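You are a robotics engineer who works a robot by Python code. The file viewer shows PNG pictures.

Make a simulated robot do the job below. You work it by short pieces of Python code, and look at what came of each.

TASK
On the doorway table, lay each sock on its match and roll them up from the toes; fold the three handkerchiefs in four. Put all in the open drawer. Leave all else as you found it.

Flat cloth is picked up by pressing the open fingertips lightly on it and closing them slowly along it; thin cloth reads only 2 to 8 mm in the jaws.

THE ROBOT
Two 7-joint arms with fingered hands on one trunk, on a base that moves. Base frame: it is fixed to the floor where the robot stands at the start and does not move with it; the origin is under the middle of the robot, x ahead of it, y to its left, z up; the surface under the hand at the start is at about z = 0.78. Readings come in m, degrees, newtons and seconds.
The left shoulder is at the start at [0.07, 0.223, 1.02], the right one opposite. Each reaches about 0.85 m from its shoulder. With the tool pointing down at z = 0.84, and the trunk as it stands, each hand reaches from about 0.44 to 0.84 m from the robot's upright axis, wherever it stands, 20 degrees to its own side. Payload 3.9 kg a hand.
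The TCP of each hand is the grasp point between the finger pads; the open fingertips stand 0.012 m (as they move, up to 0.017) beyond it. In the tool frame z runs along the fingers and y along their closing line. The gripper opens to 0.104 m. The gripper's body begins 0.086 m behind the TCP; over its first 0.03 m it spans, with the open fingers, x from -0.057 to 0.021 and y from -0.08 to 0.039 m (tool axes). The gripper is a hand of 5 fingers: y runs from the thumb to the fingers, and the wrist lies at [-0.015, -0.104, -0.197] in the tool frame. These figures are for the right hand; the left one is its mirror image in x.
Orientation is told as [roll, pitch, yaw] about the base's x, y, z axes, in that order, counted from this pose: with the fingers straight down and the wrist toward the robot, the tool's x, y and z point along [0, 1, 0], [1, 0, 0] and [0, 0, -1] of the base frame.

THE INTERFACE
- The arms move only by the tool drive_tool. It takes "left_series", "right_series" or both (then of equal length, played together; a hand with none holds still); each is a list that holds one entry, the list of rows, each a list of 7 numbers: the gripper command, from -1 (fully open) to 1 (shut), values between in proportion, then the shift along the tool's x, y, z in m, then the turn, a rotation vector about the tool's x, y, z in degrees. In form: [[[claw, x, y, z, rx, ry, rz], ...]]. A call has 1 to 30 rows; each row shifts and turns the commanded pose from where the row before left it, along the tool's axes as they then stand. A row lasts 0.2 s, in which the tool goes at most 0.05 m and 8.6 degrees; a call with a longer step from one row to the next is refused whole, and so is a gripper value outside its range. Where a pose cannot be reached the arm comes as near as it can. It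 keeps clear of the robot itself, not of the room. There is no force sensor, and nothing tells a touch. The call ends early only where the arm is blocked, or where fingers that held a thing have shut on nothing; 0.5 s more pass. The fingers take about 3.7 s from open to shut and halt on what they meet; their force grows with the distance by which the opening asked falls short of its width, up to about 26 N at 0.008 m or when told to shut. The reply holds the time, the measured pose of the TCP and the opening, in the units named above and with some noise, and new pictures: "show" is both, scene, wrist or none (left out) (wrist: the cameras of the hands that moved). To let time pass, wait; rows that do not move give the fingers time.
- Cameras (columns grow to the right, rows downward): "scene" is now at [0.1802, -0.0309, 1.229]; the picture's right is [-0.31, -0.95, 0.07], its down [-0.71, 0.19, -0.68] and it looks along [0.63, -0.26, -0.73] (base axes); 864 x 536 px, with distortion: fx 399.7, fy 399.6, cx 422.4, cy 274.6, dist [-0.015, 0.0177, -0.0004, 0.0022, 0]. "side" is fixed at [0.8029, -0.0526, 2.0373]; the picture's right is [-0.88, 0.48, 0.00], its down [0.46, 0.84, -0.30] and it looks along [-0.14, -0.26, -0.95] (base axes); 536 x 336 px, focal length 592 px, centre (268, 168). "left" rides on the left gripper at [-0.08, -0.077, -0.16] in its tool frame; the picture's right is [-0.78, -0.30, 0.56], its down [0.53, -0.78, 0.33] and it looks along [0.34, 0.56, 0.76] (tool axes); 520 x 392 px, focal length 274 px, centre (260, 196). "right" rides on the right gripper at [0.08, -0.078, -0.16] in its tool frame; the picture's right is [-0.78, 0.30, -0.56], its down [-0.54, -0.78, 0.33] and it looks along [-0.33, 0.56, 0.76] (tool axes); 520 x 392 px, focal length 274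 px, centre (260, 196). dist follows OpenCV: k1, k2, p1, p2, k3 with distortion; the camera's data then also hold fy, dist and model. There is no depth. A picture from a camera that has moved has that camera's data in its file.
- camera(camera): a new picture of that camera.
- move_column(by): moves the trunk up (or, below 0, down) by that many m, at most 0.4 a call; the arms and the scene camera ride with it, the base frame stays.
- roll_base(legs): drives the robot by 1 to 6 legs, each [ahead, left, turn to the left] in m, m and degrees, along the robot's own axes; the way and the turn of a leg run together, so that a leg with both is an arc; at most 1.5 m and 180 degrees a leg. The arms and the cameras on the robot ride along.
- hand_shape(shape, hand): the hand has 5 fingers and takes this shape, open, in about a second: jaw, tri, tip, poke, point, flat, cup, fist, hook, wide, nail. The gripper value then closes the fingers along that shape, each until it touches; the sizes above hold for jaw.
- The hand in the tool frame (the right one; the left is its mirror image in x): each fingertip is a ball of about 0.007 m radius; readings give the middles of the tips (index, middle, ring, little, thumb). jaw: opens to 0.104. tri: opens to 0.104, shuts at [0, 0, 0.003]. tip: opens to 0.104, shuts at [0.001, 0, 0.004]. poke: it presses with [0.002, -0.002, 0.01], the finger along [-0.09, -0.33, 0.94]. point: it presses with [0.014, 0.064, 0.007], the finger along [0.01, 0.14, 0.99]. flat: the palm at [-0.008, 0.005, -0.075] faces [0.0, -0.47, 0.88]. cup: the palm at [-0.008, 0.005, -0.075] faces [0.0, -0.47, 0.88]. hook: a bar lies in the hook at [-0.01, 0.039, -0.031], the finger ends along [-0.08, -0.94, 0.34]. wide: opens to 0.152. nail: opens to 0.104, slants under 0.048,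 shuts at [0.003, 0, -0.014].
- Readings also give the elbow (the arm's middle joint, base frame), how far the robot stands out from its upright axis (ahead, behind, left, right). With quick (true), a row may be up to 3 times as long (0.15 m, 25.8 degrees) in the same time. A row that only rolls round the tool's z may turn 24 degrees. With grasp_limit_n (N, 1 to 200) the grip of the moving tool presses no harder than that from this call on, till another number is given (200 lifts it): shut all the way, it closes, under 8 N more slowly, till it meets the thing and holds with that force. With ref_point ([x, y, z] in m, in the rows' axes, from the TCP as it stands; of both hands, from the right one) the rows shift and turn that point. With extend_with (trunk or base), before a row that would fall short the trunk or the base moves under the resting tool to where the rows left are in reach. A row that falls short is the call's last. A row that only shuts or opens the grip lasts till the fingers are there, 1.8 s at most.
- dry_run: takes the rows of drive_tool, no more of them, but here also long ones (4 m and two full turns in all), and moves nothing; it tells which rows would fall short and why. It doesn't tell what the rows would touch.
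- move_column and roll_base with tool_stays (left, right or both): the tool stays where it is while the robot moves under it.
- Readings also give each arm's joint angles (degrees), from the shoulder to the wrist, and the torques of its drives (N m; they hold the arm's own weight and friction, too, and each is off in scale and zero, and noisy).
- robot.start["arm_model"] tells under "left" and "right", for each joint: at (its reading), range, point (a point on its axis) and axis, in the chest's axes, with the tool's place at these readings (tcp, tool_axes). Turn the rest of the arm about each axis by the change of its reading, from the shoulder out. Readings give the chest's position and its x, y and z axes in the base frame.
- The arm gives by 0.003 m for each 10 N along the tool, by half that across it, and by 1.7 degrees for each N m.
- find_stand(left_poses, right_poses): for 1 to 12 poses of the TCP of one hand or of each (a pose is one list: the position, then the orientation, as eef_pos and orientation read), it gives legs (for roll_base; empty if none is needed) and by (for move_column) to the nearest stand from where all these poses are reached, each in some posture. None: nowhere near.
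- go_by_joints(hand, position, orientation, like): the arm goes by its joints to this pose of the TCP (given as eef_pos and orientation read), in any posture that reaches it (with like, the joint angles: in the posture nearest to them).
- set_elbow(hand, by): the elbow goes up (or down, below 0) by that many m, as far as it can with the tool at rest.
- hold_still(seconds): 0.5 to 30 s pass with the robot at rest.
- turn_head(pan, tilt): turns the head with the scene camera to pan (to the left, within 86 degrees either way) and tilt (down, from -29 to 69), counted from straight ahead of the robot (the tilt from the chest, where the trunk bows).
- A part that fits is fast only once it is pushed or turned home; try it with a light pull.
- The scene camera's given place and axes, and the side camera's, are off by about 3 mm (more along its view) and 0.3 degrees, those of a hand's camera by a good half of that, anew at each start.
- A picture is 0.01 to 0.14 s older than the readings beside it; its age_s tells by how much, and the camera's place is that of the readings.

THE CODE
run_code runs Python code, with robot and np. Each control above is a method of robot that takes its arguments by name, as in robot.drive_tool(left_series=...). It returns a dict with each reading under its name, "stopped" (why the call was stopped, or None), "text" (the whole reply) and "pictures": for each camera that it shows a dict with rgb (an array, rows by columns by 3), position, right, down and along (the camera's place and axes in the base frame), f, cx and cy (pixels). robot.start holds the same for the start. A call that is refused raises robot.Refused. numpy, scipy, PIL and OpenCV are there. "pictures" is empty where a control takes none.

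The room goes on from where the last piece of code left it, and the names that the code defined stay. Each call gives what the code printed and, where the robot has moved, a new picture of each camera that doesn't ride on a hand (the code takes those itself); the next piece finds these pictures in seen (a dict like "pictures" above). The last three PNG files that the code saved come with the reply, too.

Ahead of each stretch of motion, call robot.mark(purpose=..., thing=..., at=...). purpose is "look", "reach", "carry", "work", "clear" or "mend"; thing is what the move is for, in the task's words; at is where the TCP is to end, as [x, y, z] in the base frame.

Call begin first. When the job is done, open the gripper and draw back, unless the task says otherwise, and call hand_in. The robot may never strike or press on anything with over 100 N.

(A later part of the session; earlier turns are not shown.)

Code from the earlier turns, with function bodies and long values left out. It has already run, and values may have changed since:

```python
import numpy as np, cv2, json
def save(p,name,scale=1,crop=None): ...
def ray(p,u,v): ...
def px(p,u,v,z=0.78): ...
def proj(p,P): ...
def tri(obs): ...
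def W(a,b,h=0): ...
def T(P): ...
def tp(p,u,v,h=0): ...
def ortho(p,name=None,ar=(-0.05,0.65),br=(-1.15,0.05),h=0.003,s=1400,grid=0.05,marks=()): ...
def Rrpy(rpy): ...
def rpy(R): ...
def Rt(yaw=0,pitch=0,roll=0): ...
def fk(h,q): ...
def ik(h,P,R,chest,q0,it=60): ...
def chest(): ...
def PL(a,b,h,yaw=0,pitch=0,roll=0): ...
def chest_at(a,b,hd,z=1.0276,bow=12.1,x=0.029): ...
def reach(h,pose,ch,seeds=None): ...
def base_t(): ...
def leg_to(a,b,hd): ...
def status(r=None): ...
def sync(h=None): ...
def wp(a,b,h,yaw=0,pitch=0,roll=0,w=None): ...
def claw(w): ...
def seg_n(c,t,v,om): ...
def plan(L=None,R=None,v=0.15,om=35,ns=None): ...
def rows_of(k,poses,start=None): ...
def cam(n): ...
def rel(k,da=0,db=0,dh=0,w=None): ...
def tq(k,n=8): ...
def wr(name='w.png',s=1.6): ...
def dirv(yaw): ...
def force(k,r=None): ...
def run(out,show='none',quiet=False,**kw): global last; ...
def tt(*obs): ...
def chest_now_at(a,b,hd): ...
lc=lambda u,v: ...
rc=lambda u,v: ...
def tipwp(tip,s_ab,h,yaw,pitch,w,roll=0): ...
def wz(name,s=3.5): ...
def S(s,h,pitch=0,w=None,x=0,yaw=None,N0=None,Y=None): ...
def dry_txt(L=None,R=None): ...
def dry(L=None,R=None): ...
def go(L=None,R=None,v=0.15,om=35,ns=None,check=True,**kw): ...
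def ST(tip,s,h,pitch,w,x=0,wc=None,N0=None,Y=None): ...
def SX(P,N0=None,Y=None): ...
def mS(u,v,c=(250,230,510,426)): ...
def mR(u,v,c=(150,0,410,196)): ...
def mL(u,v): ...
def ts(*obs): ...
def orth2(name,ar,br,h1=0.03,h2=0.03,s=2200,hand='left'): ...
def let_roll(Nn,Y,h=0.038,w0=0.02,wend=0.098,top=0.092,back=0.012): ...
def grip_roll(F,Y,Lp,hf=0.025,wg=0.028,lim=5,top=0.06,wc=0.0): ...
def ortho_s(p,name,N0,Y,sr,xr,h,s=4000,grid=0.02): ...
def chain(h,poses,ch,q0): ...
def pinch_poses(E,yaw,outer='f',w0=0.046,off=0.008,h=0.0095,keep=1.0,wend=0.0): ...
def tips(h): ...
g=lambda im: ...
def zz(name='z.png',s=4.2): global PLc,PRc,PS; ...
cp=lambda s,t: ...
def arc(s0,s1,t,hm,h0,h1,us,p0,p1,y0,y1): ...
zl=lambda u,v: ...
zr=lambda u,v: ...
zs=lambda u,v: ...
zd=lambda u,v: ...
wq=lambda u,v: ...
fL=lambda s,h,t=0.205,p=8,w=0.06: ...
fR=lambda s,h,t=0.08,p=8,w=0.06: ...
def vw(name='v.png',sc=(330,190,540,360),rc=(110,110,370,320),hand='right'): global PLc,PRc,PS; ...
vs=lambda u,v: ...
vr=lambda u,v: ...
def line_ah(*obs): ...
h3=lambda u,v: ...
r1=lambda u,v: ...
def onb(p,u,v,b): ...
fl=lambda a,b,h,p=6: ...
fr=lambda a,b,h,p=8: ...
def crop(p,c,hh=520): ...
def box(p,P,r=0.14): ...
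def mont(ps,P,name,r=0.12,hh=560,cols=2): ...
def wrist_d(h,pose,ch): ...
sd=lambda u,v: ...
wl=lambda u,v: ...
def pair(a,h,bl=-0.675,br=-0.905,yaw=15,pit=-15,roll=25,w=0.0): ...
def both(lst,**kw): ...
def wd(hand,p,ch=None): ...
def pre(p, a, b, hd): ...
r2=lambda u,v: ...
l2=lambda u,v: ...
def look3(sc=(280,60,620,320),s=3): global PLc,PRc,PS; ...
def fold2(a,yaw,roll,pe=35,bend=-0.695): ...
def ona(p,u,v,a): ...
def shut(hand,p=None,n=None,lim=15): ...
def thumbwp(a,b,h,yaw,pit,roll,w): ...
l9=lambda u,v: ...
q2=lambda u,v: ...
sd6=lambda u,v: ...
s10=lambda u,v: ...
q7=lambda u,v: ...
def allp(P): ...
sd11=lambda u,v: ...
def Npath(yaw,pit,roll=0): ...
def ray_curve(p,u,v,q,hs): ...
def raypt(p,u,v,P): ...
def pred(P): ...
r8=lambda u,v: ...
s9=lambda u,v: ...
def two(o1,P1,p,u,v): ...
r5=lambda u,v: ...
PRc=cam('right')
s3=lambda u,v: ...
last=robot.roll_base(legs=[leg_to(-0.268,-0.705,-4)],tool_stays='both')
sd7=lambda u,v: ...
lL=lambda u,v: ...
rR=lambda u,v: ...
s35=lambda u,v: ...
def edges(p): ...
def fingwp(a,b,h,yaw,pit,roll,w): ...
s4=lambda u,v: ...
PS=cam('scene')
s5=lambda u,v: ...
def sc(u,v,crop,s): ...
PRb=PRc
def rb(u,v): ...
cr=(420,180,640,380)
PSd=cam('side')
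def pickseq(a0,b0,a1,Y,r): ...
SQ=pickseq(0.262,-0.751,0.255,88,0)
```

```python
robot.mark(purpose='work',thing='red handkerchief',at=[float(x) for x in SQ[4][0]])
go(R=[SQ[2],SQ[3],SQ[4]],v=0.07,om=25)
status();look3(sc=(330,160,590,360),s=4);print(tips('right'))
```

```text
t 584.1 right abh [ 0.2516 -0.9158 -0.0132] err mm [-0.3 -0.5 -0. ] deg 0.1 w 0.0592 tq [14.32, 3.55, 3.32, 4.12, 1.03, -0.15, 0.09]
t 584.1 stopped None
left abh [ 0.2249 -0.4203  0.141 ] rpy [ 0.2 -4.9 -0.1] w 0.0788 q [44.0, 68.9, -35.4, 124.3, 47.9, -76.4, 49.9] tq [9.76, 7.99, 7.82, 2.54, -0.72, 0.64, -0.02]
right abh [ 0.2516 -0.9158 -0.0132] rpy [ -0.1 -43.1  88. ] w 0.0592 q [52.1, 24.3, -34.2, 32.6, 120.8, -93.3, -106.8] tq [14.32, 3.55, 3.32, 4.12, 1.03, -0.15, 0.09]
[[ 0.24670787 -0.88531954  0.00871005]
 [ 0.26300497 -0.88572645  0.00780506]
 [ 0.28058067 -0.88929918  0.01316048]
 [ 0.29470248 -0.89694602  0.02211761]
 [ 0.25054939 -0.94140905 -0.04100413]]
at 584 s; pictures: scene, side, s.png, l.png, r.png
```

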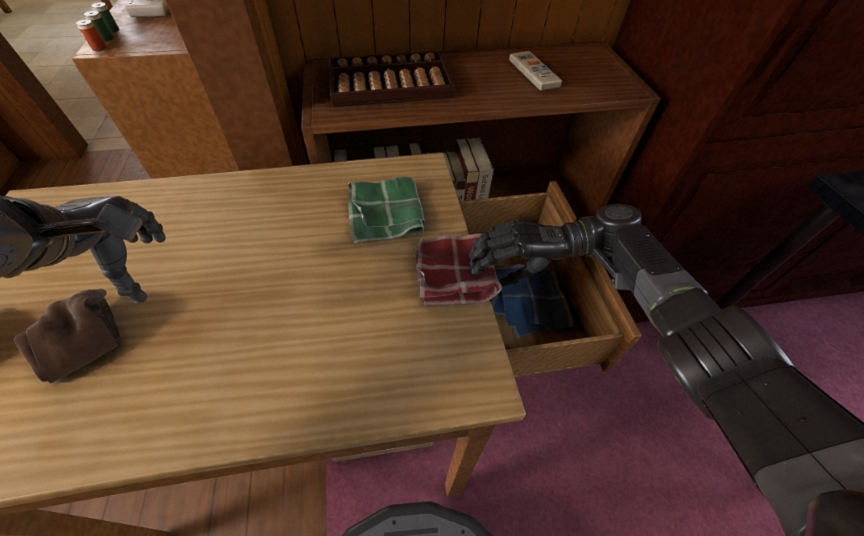

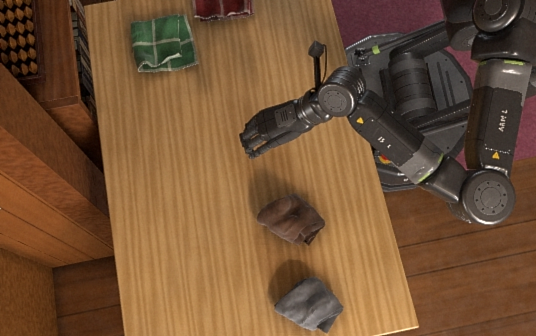

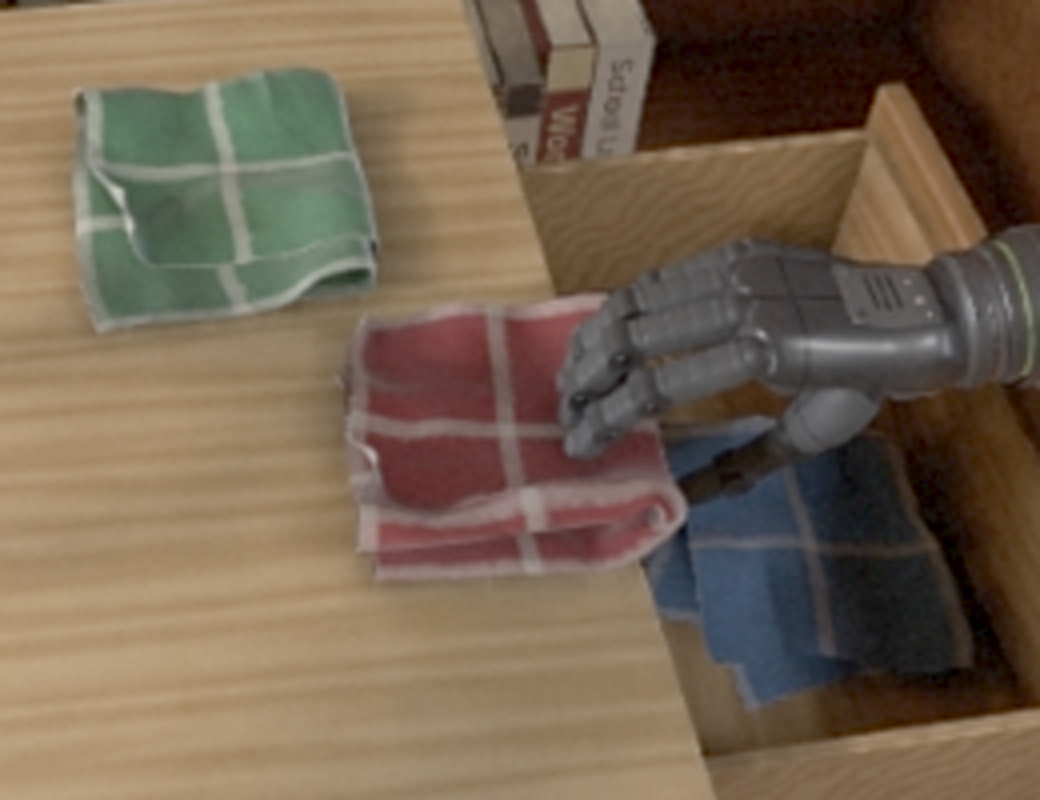

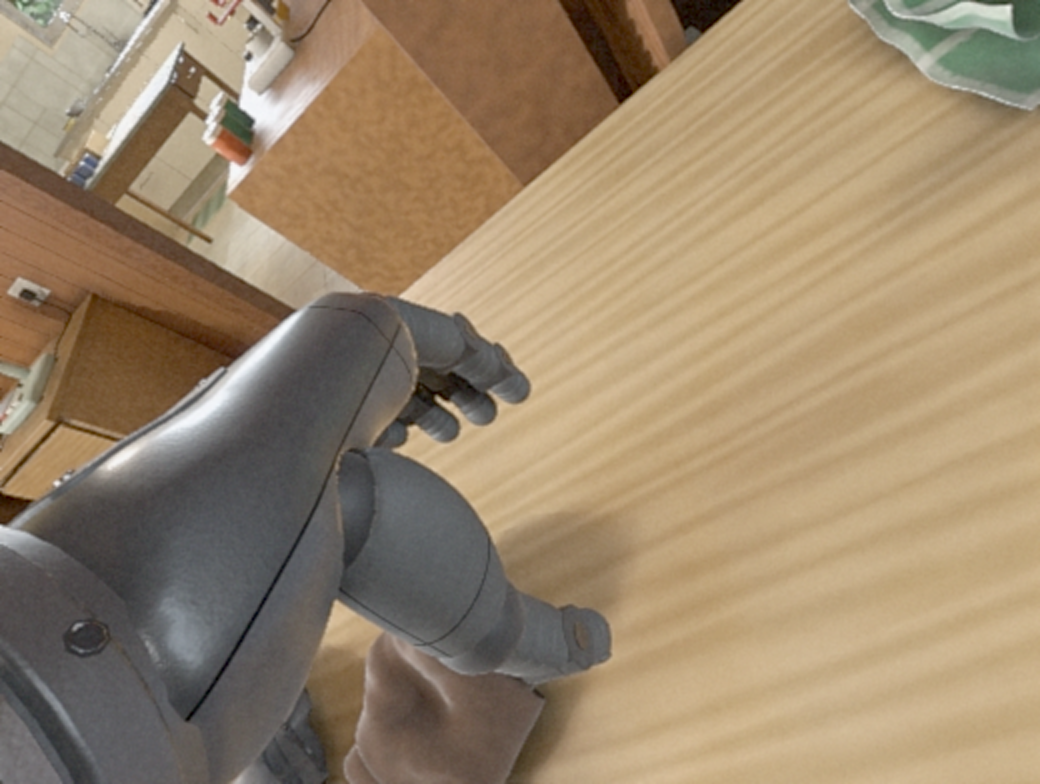

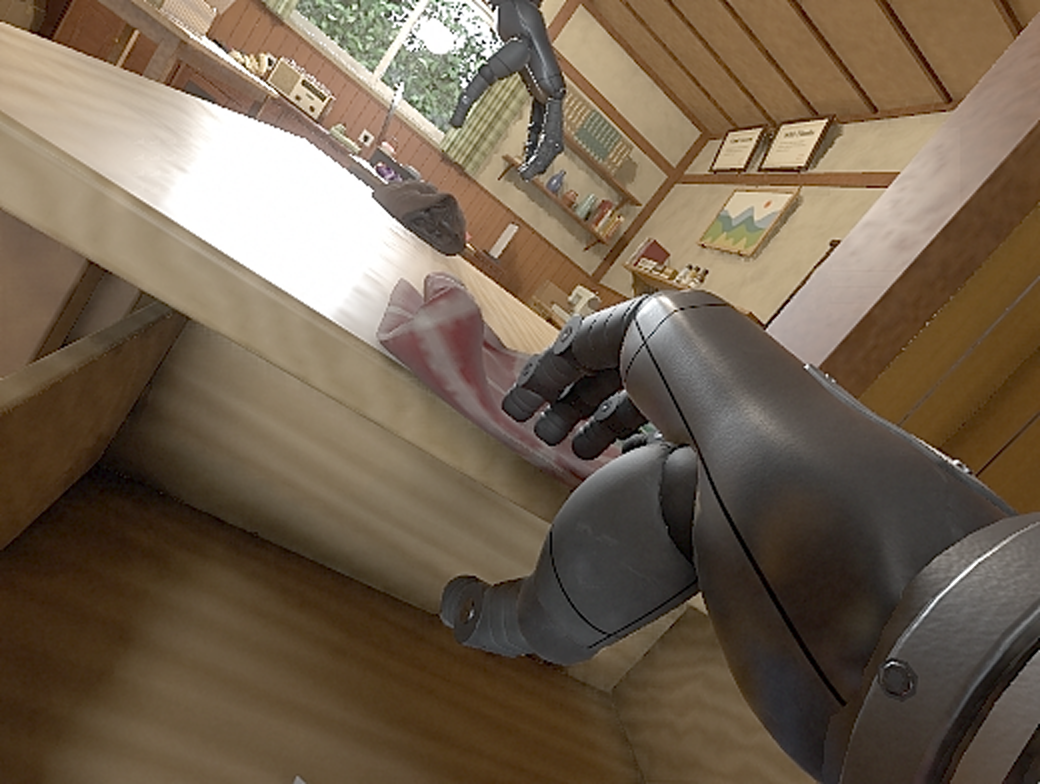

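```python
cr=(330,160,590,360)
print('apex near end');tt(sc(686,512,cr,4),r2(378,335))
print('cross',tp(PS,330+505/4,160+432/4,0.008),'apex mid',tp(PS,330+660/4,160+432/4,0.012))
print('drawer back',tp(PRc,105/2,460/2,-0.157),tp(PRc,612/2,690/2,-0.157))
save(g(PRc['rgb']),'r.png',7,(170,120,320,260))
for b in (-0.893,-0.91,-0.92,-0.93):
    print(b,[np.round((proj(PRc,W(0.255,b,h))-[170,120])*7) for h in (0,0.01)])
```

```text
apex near end
[ 0.1921 -0.915   0.0143] [8.4 8.4]
cross [ 0.2604 -0.8526  0.008 ] apex mid [ 0.2469 -0.918   0.012 ]
drawer back [ 0.124  -0.7912 -0.157 ] [ 0.4959 -0.7908 -0.157 ]
-0.893 [array([640., 704.]), array([696., 635.])]
-0.91 [array([673., 777.]), array([733., 703.])]
-0.92 [array([695., 826.]), array([759., 749.])]
-0.93 [array([719., 880.]), array([786., 800.])]
at 584 s; pictures: r.png
```

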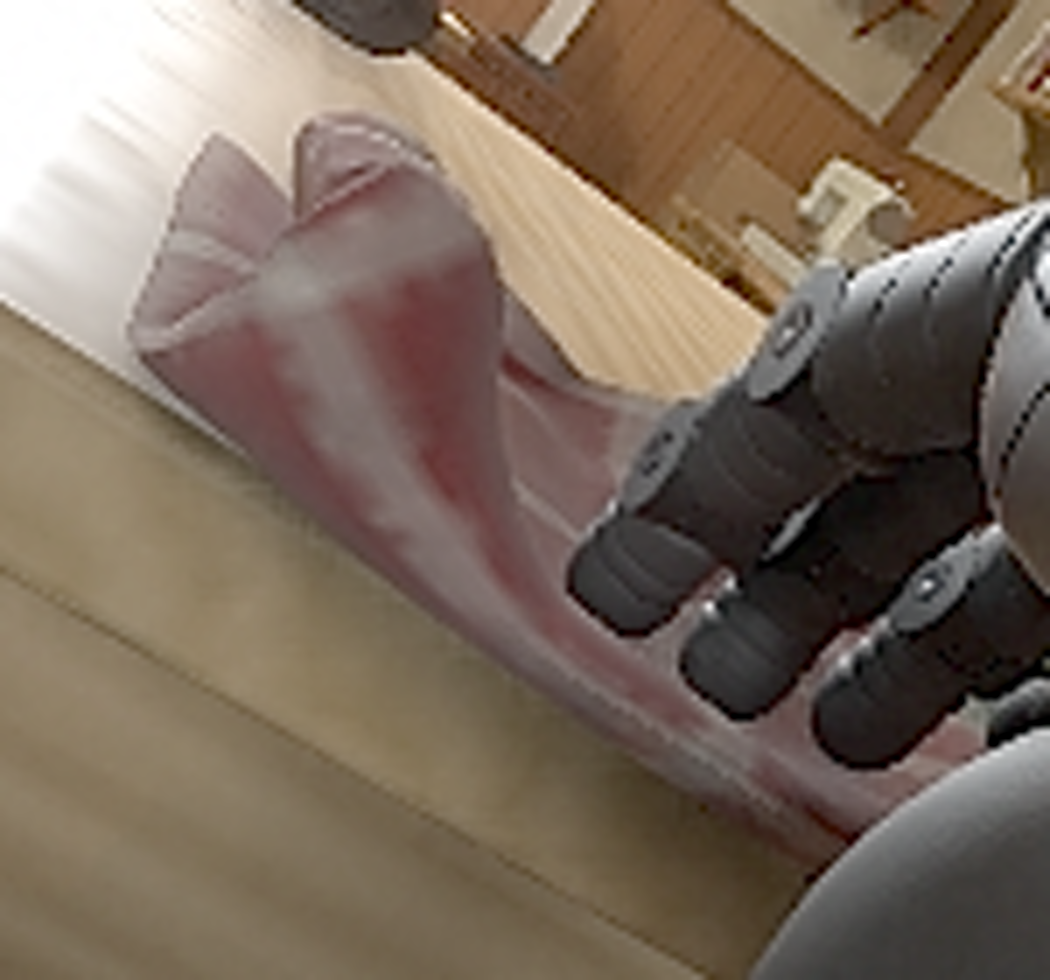

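```python
robot.mark(purpose='reach',thing='red handkerchief',at=[float(x) for x in SQ[6][0]])
go(R=[SQ[5]],ns=[9],grasp_limit_n=20)
shut('right',SQ[6],n=5,lim=20)
status();look3(sc=(330,160,590,360),s=4);print(tips('right'))
```

```text
t 586.4 right abh [ 2.518e-01 -9.061e-01 -7.000e-04] err mm [-0.7 -0.7 -0.7] deg 0.1 w 0.0212 tq [14.64, 3.87, 3.48, 3.82, 1.17, -0.24, 0.02]
t 588.0 right abh [ 0.2529 -0.9072  0.0106] err mm [ 0.2 -0.9 -0.9] deg 0.2 w 0.0092 tq [15.4, 3.09, 4.0, 3.7, 1.29, -0.25, 0.05]
t 588.0 stopped None
left abh [ 0.2252 -0.4202  0.1408] rpy [ 0.2 -4.9 -0.1] w 0.0788 q [43.9, 68.9, -35.5, 124.2, 47.7, -76.3, 49.9] tq [10.3, 7.12, 7.78, 2.39, -0.75, 0.64, -0.03]
right abh [ 0.2529 -0.9072  0.0106] rpy [  0.1 -44.8  87.9] w 0.0092 q [51.2, 26.1, -35.3, 38.9, 124.4, -91.3, -102.7] tq [15.4, 3.09, 4.0, 3.7, 1.29, -0.25, 0.05]
[[ 0.24754727 -0.89520779  0.01685918]
 [ 0.26388506 -0.89727087  0.01733902]
 [ 0.28093212 -0.90184216  0.01591734]
 [ 0.29573641 -0.91082079  0.02639336]
 [ 0.25156053 -0.90875004  0.00905141]]
at 588 s; pictures: scene, side, s.png, l.png, r.png
```

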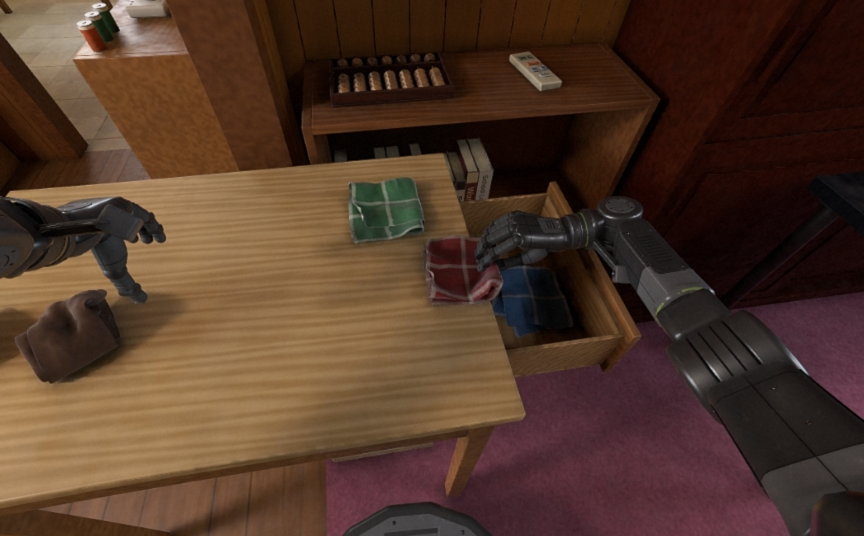

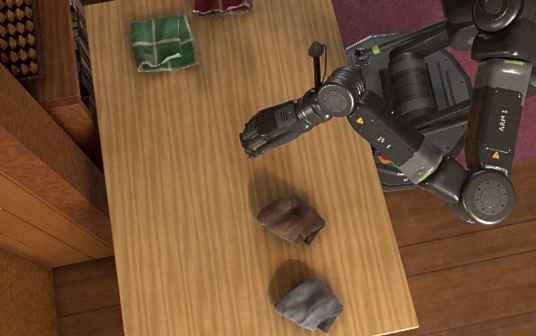

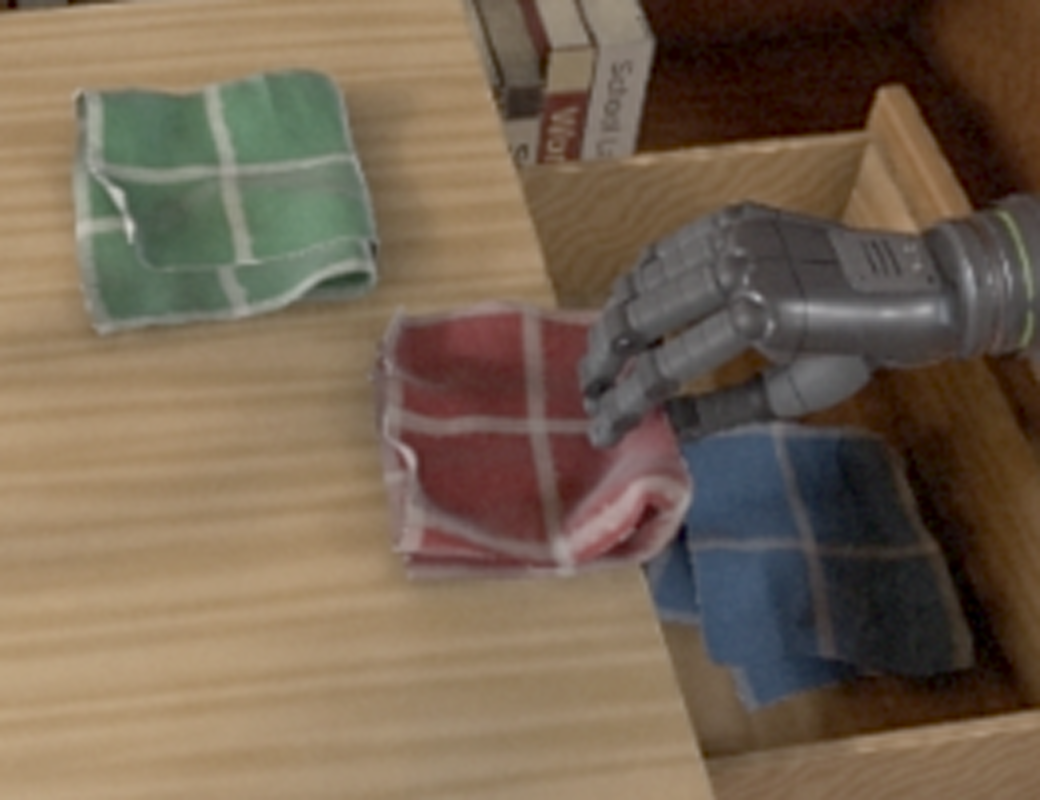

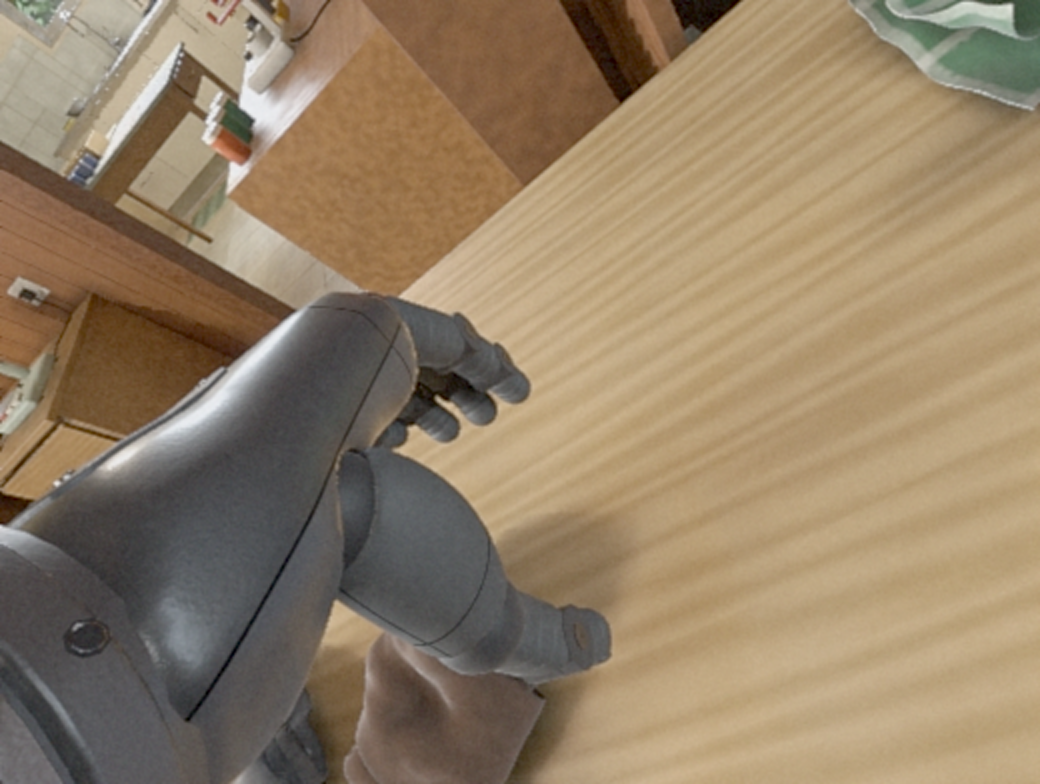

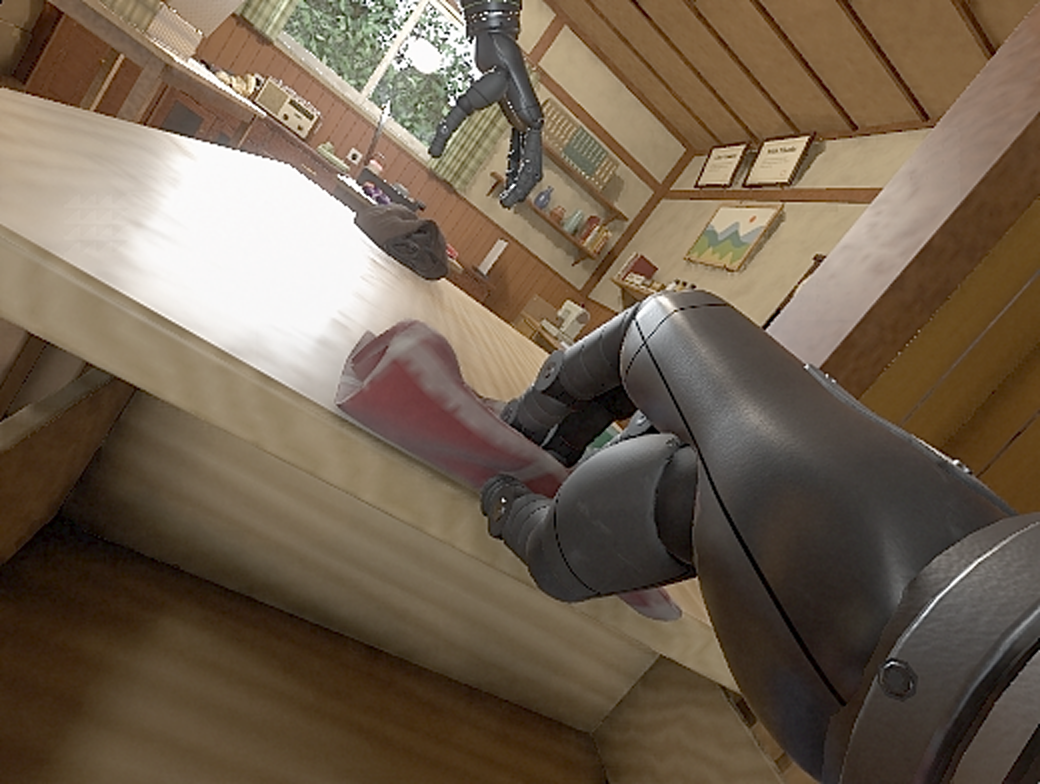

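```python
robot.mark(purpose='carry',thing='red handkerchief',at=[float(x) for x in W(0.27,-1.015,-0.115)])
go(R=[wp(0.252,-0.955,0.055,82,-30,0),wp(0.25,-1.0,0.07,62,-10,0),wp(0.245,-1.012,0.045,32,12,0),wp(0.235,-1.012,0.012,12,25,0)],v=0.09,om=25)
status();look3(sc=(420,160,660,380),s=4);print(tips('right'))
```

```text
t 593.3 right abh [ 0.2341 -1.0133  0.0114] err mm [-0.9 -1.3 -0.6] deg 0.2 w 0.0048 tq [14.72, 2.97, 7.1, 2.0, -0.05, 0.25, 0.03]
t 593.3 stopped None
left abh [ 0.2249 -0.4204  0.1411] rpy [ 0.2 -4.9 -0.1] w 0.0788 q [44.0, 68.9, -35.5, 124.3, 47.8, -76.3, 49.9] tq [10.11, 7.11, 7.63, 2.3, -0.76, 0.61, -0.06]
right abh [ 0.2341 -1.0133  0.0114] rpy [-0.2 25.1 11.9] w 0.0048 q [61.6, 43.1, -58.8, 83.1, 62.4, -82.6, 16.5] tq [14.72, 2.97, 7.1, 2.0, -0.05, 0.25, 0.03]
[[ 0.24239909 -1.00655617  0.00285869]
 [ 0.24511272 -1.02233705  0.00275914]
 [ 0.24296468 -1.03943727  0.00866072]
 [ 0.25416073 -1.05358828  0.0189824 ]
 [ 0.23157486 -1.0130133   0.01276634]]
at 593 s; pictures: scene, side, s.png, l.png, r.png
```

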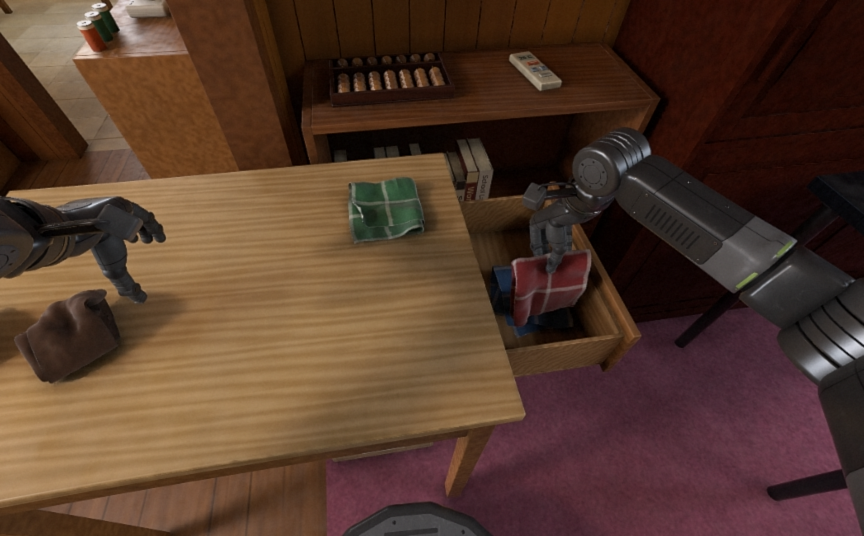

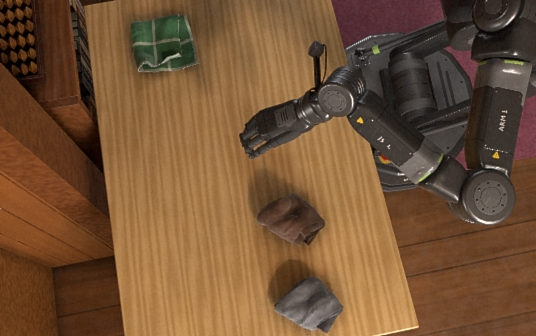

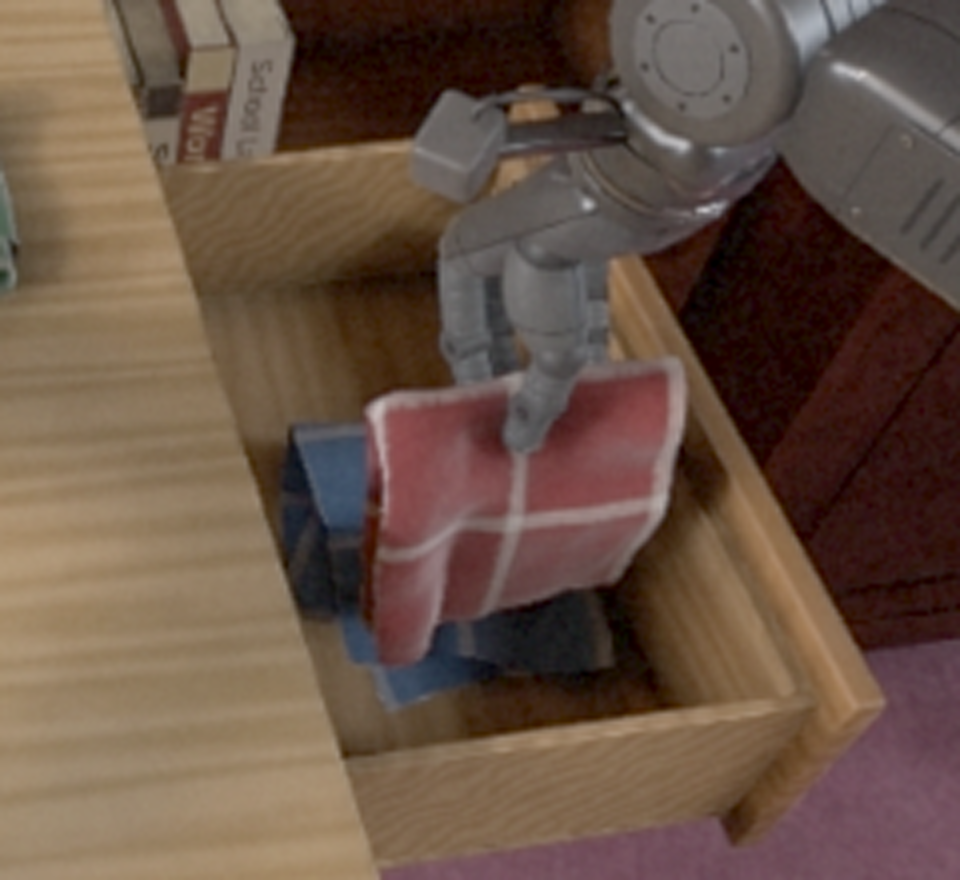

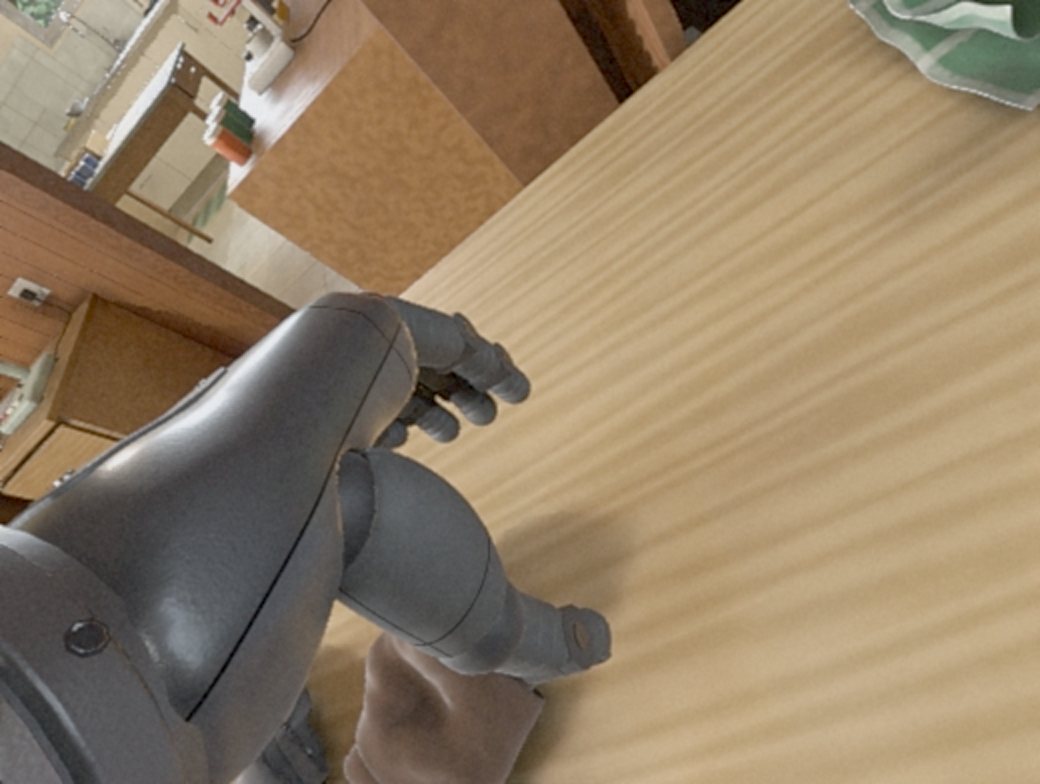

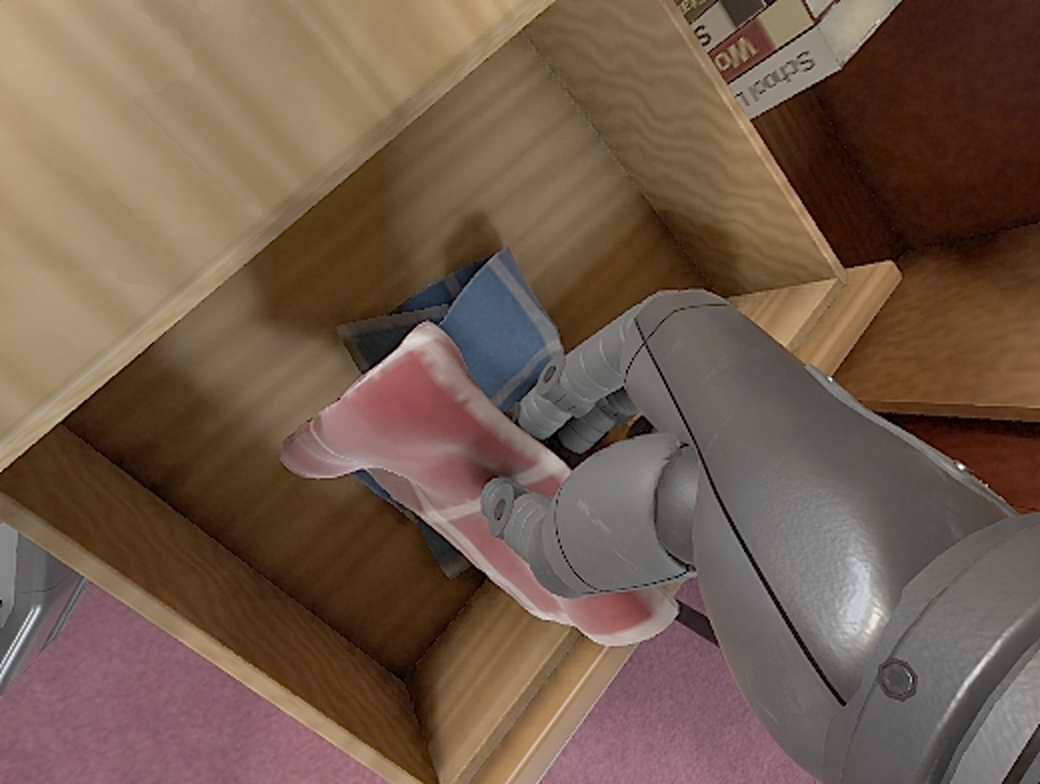

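```python
cr=(420,160,660,380)
print('loop end');tt(sc(400,664,cr,4),r2(292,470))
print('crL');tt(sc(376,408,cr,4),r2(424,332))
print('crR');tt(sc(676,368,cr,4),r2(668,622))
print('cross');tt(sc(512,520,cr,4),r2(440,518))
for a in (0.2,0.22,0.24,0.26):
    print(a,'mid bottom',np.round(ona(PS,420+485/4,160+612/4,a),3),'right bottom',np.round(ona(PS,420+620/4,160+580/4,a),3))
```

```text
loop end
[ 0.183  -0.9648 -0.0896] [0.6 0.6]
crL
[ 0.2522 -0.9527  0.0165] [0.6 0.6]
crR
[ 0.239  -1.0794  0.0357] [0.4 0.4]
cross
[ 0.2129 -1.0132 -0.0264] [0.7 0.7]
0.2 mid bottom [ 0.2   -1.009 -0.082] right bottom [ 0.2   -1.072 -0.07 ]
0.22 mid bottom [ 0.22  -1.026 -0.118] right bottom [ 0.22  -1.092 -0.105]
0.24 mid bottom [ 0.24  -1.042 -0.153] right bottom [ 0.24  -1.111 -0.139]
0.26 mid bottom [ 0.26  -1.058 -0.189] right bottom [ 0.26  -1.131 -0.174]
at 593 s; pictures: none, as the robot has not moved
```

```python
P1=wp(0.192,-1.028,-0.03,16,28,0);P2=wp(0.207,-1.026,-0.049,16,30,0);P3=wp(0.247,-1.02,-0.072,16,33,0);P4=wp(0.275,-1.017,-0.098,15,33,0);P5=wp(0.285,-1.016,-0.113,15,32,0)
t=dry_txt(None,[P1,P2,P3,P4,P5]);print(t[:200])
if 'every row is in reach' in t:
    go(R=[P1,P2,P3],v=0.06,om=20)
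    status();look3(sc=(420,180,660,400),s=4)
```

```text
every row is in reach
right fingertips at the last pose, as now bent (base frame): [[0.481, -1.0, 0.657], [0.479, -1.016, 0.657], [0.475, -1.033, 0.663], [0.483, -1.048, 0.673], [0.47, -1.004, 0.668]]
t 596.7 right abh [ 0.2471 -1.0204 -0.0718] err mm [ 0.1 -0.4  0.2] deg 0.3 w 0.0048 tq [15.6, 3.01, 5.63, 2.82, -0.03, 0.21, 0.11]
t 596.7 stopped None
left abh [ 0.2254 -0.42    0.1407] rpy [ 0.2 -4.9 -0.1] w 0.0788 q [44.0, 68.9, -35.4, 124.4, 47.9, -76.4, 49.9] tq [9.62, 8.19, 7.93, 2.99, -0.69, 0.69, 0.0]
right abh [ 0.2471 -1.0204 -0.0718] rpy [ 0.1 33.3 16.1] w 0.0048 q [61.4, 32.8, -63.8, 60.6, 62.9, -78.5, 3.1] tq [15.6, 3.01, 5.63, 2.82, -0.03, 0.21, 0.11]
at 597 s; pictures: scene, side, s.png, l.png, r.png
```

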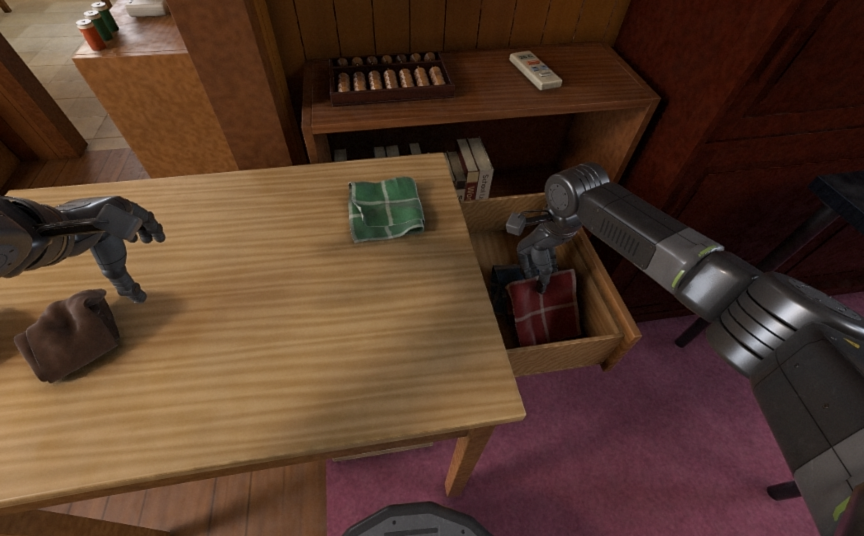

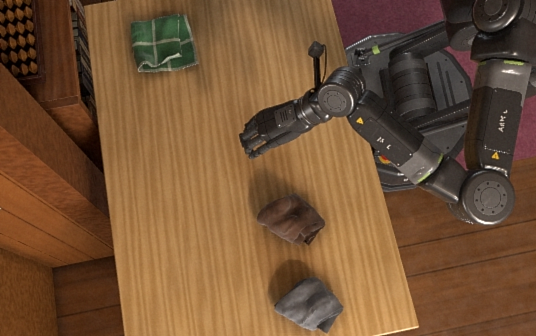

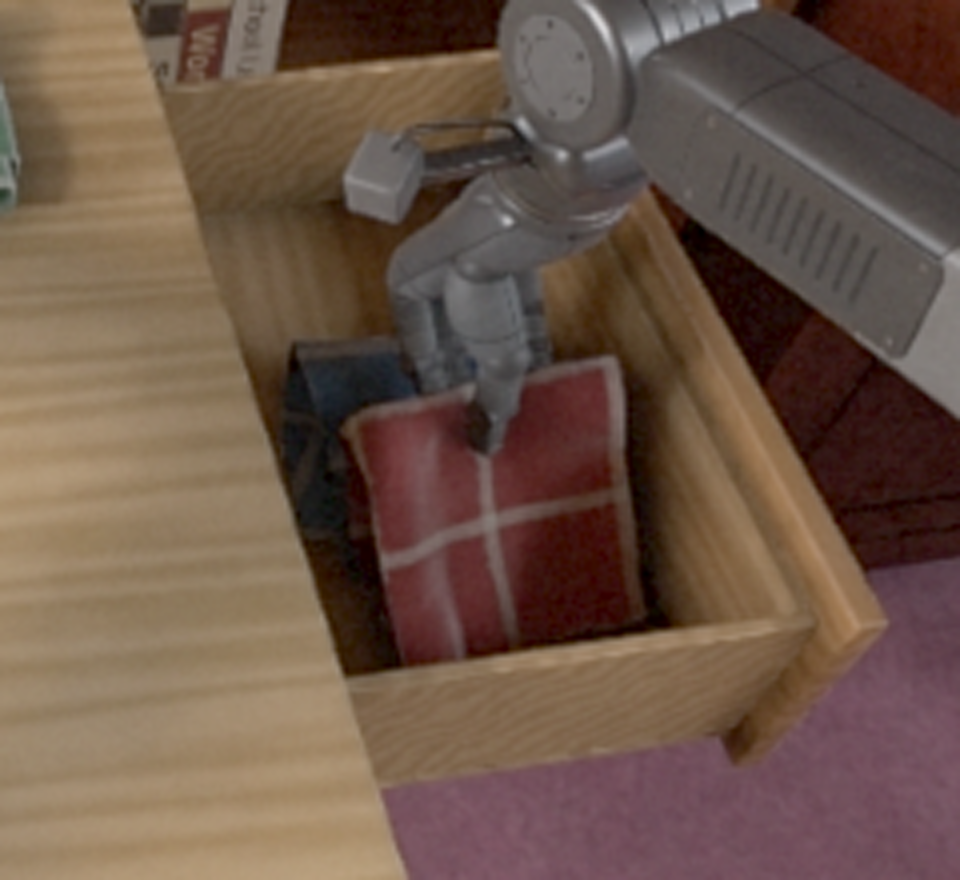

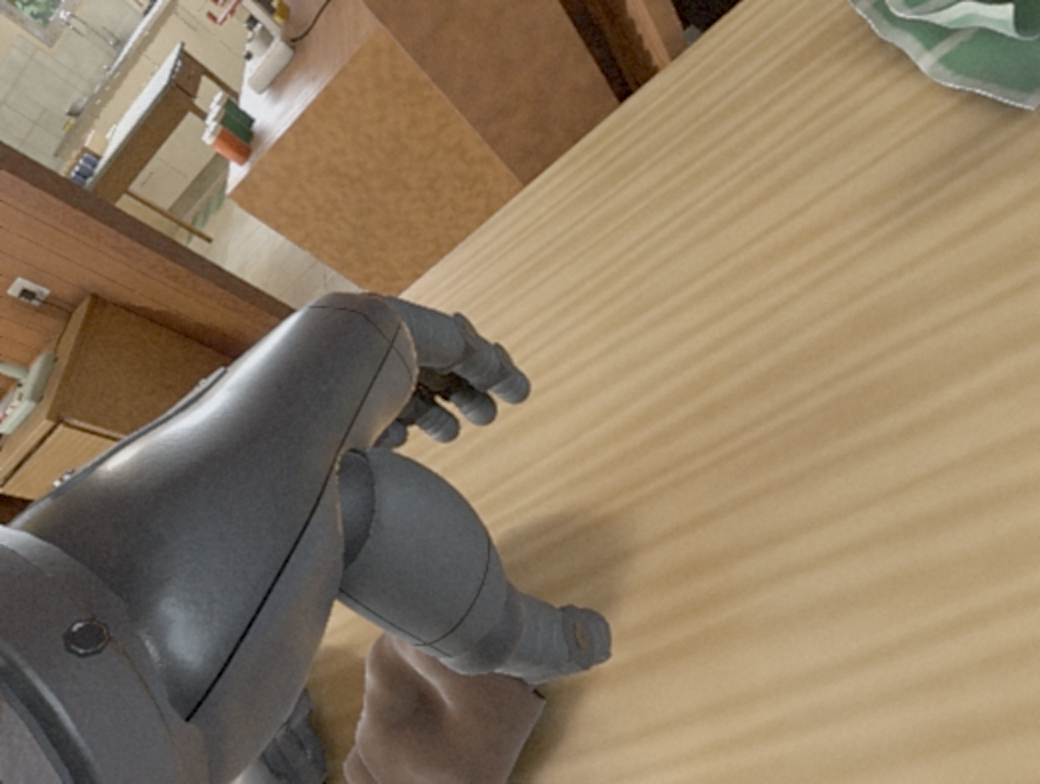

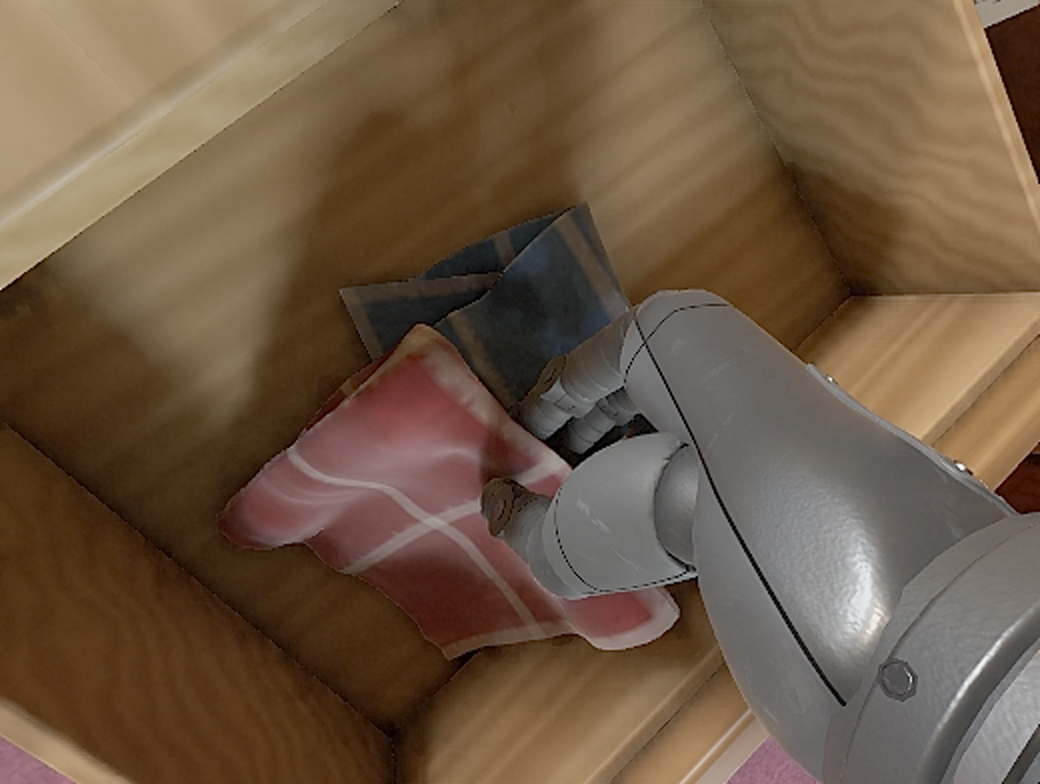

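```python
P4=wp(0.277,-1.019,-0.098,14,33,0);P5=wp(0.286,-1.018,-0.112,13,32,0)
go(R=[P4,P5],v=0.05,om=20)
status();look3(sc=(420,180,660,400),s=4)
save(g(PRc['rgb']),'r.png',4,(70,100,360,380))
```

```text
t 598.4 right abh [ 0.2848 -1.0189 -0.1119] err mm [-1.2 -0.9  0.1] deg 0.4 w 0.0048 tq [16.26, 2.5, 4.07, 2.47, 0.0, 0.22, 0.11]
t 598.4 stopped None
left abh [ 0.2251 -0.4199  0.1407] rpy [ 0.2 -4.9 -0.1] w 0.0788 q [44.0, 69.0, -35.4, 124.4, 47.9, -76.4, 49.9] tq [9.93, 7.81, 7.78, 2.58, -0.71, 0.67, -0.01]
right abh [ 0.2848 -1.0189 -0.1119] rpy [-0.3 32.2 13.1] w 0.0048 q [63.4, 21.8, -63.4, 37.8, 61.7, -70.8, -4.6] tq [16.26, 2.5, 4.07, 2.47, 0.0, 0.22, 0.11]
at 598 s; pictures: scene, side, s.png, l.png, r.png
```

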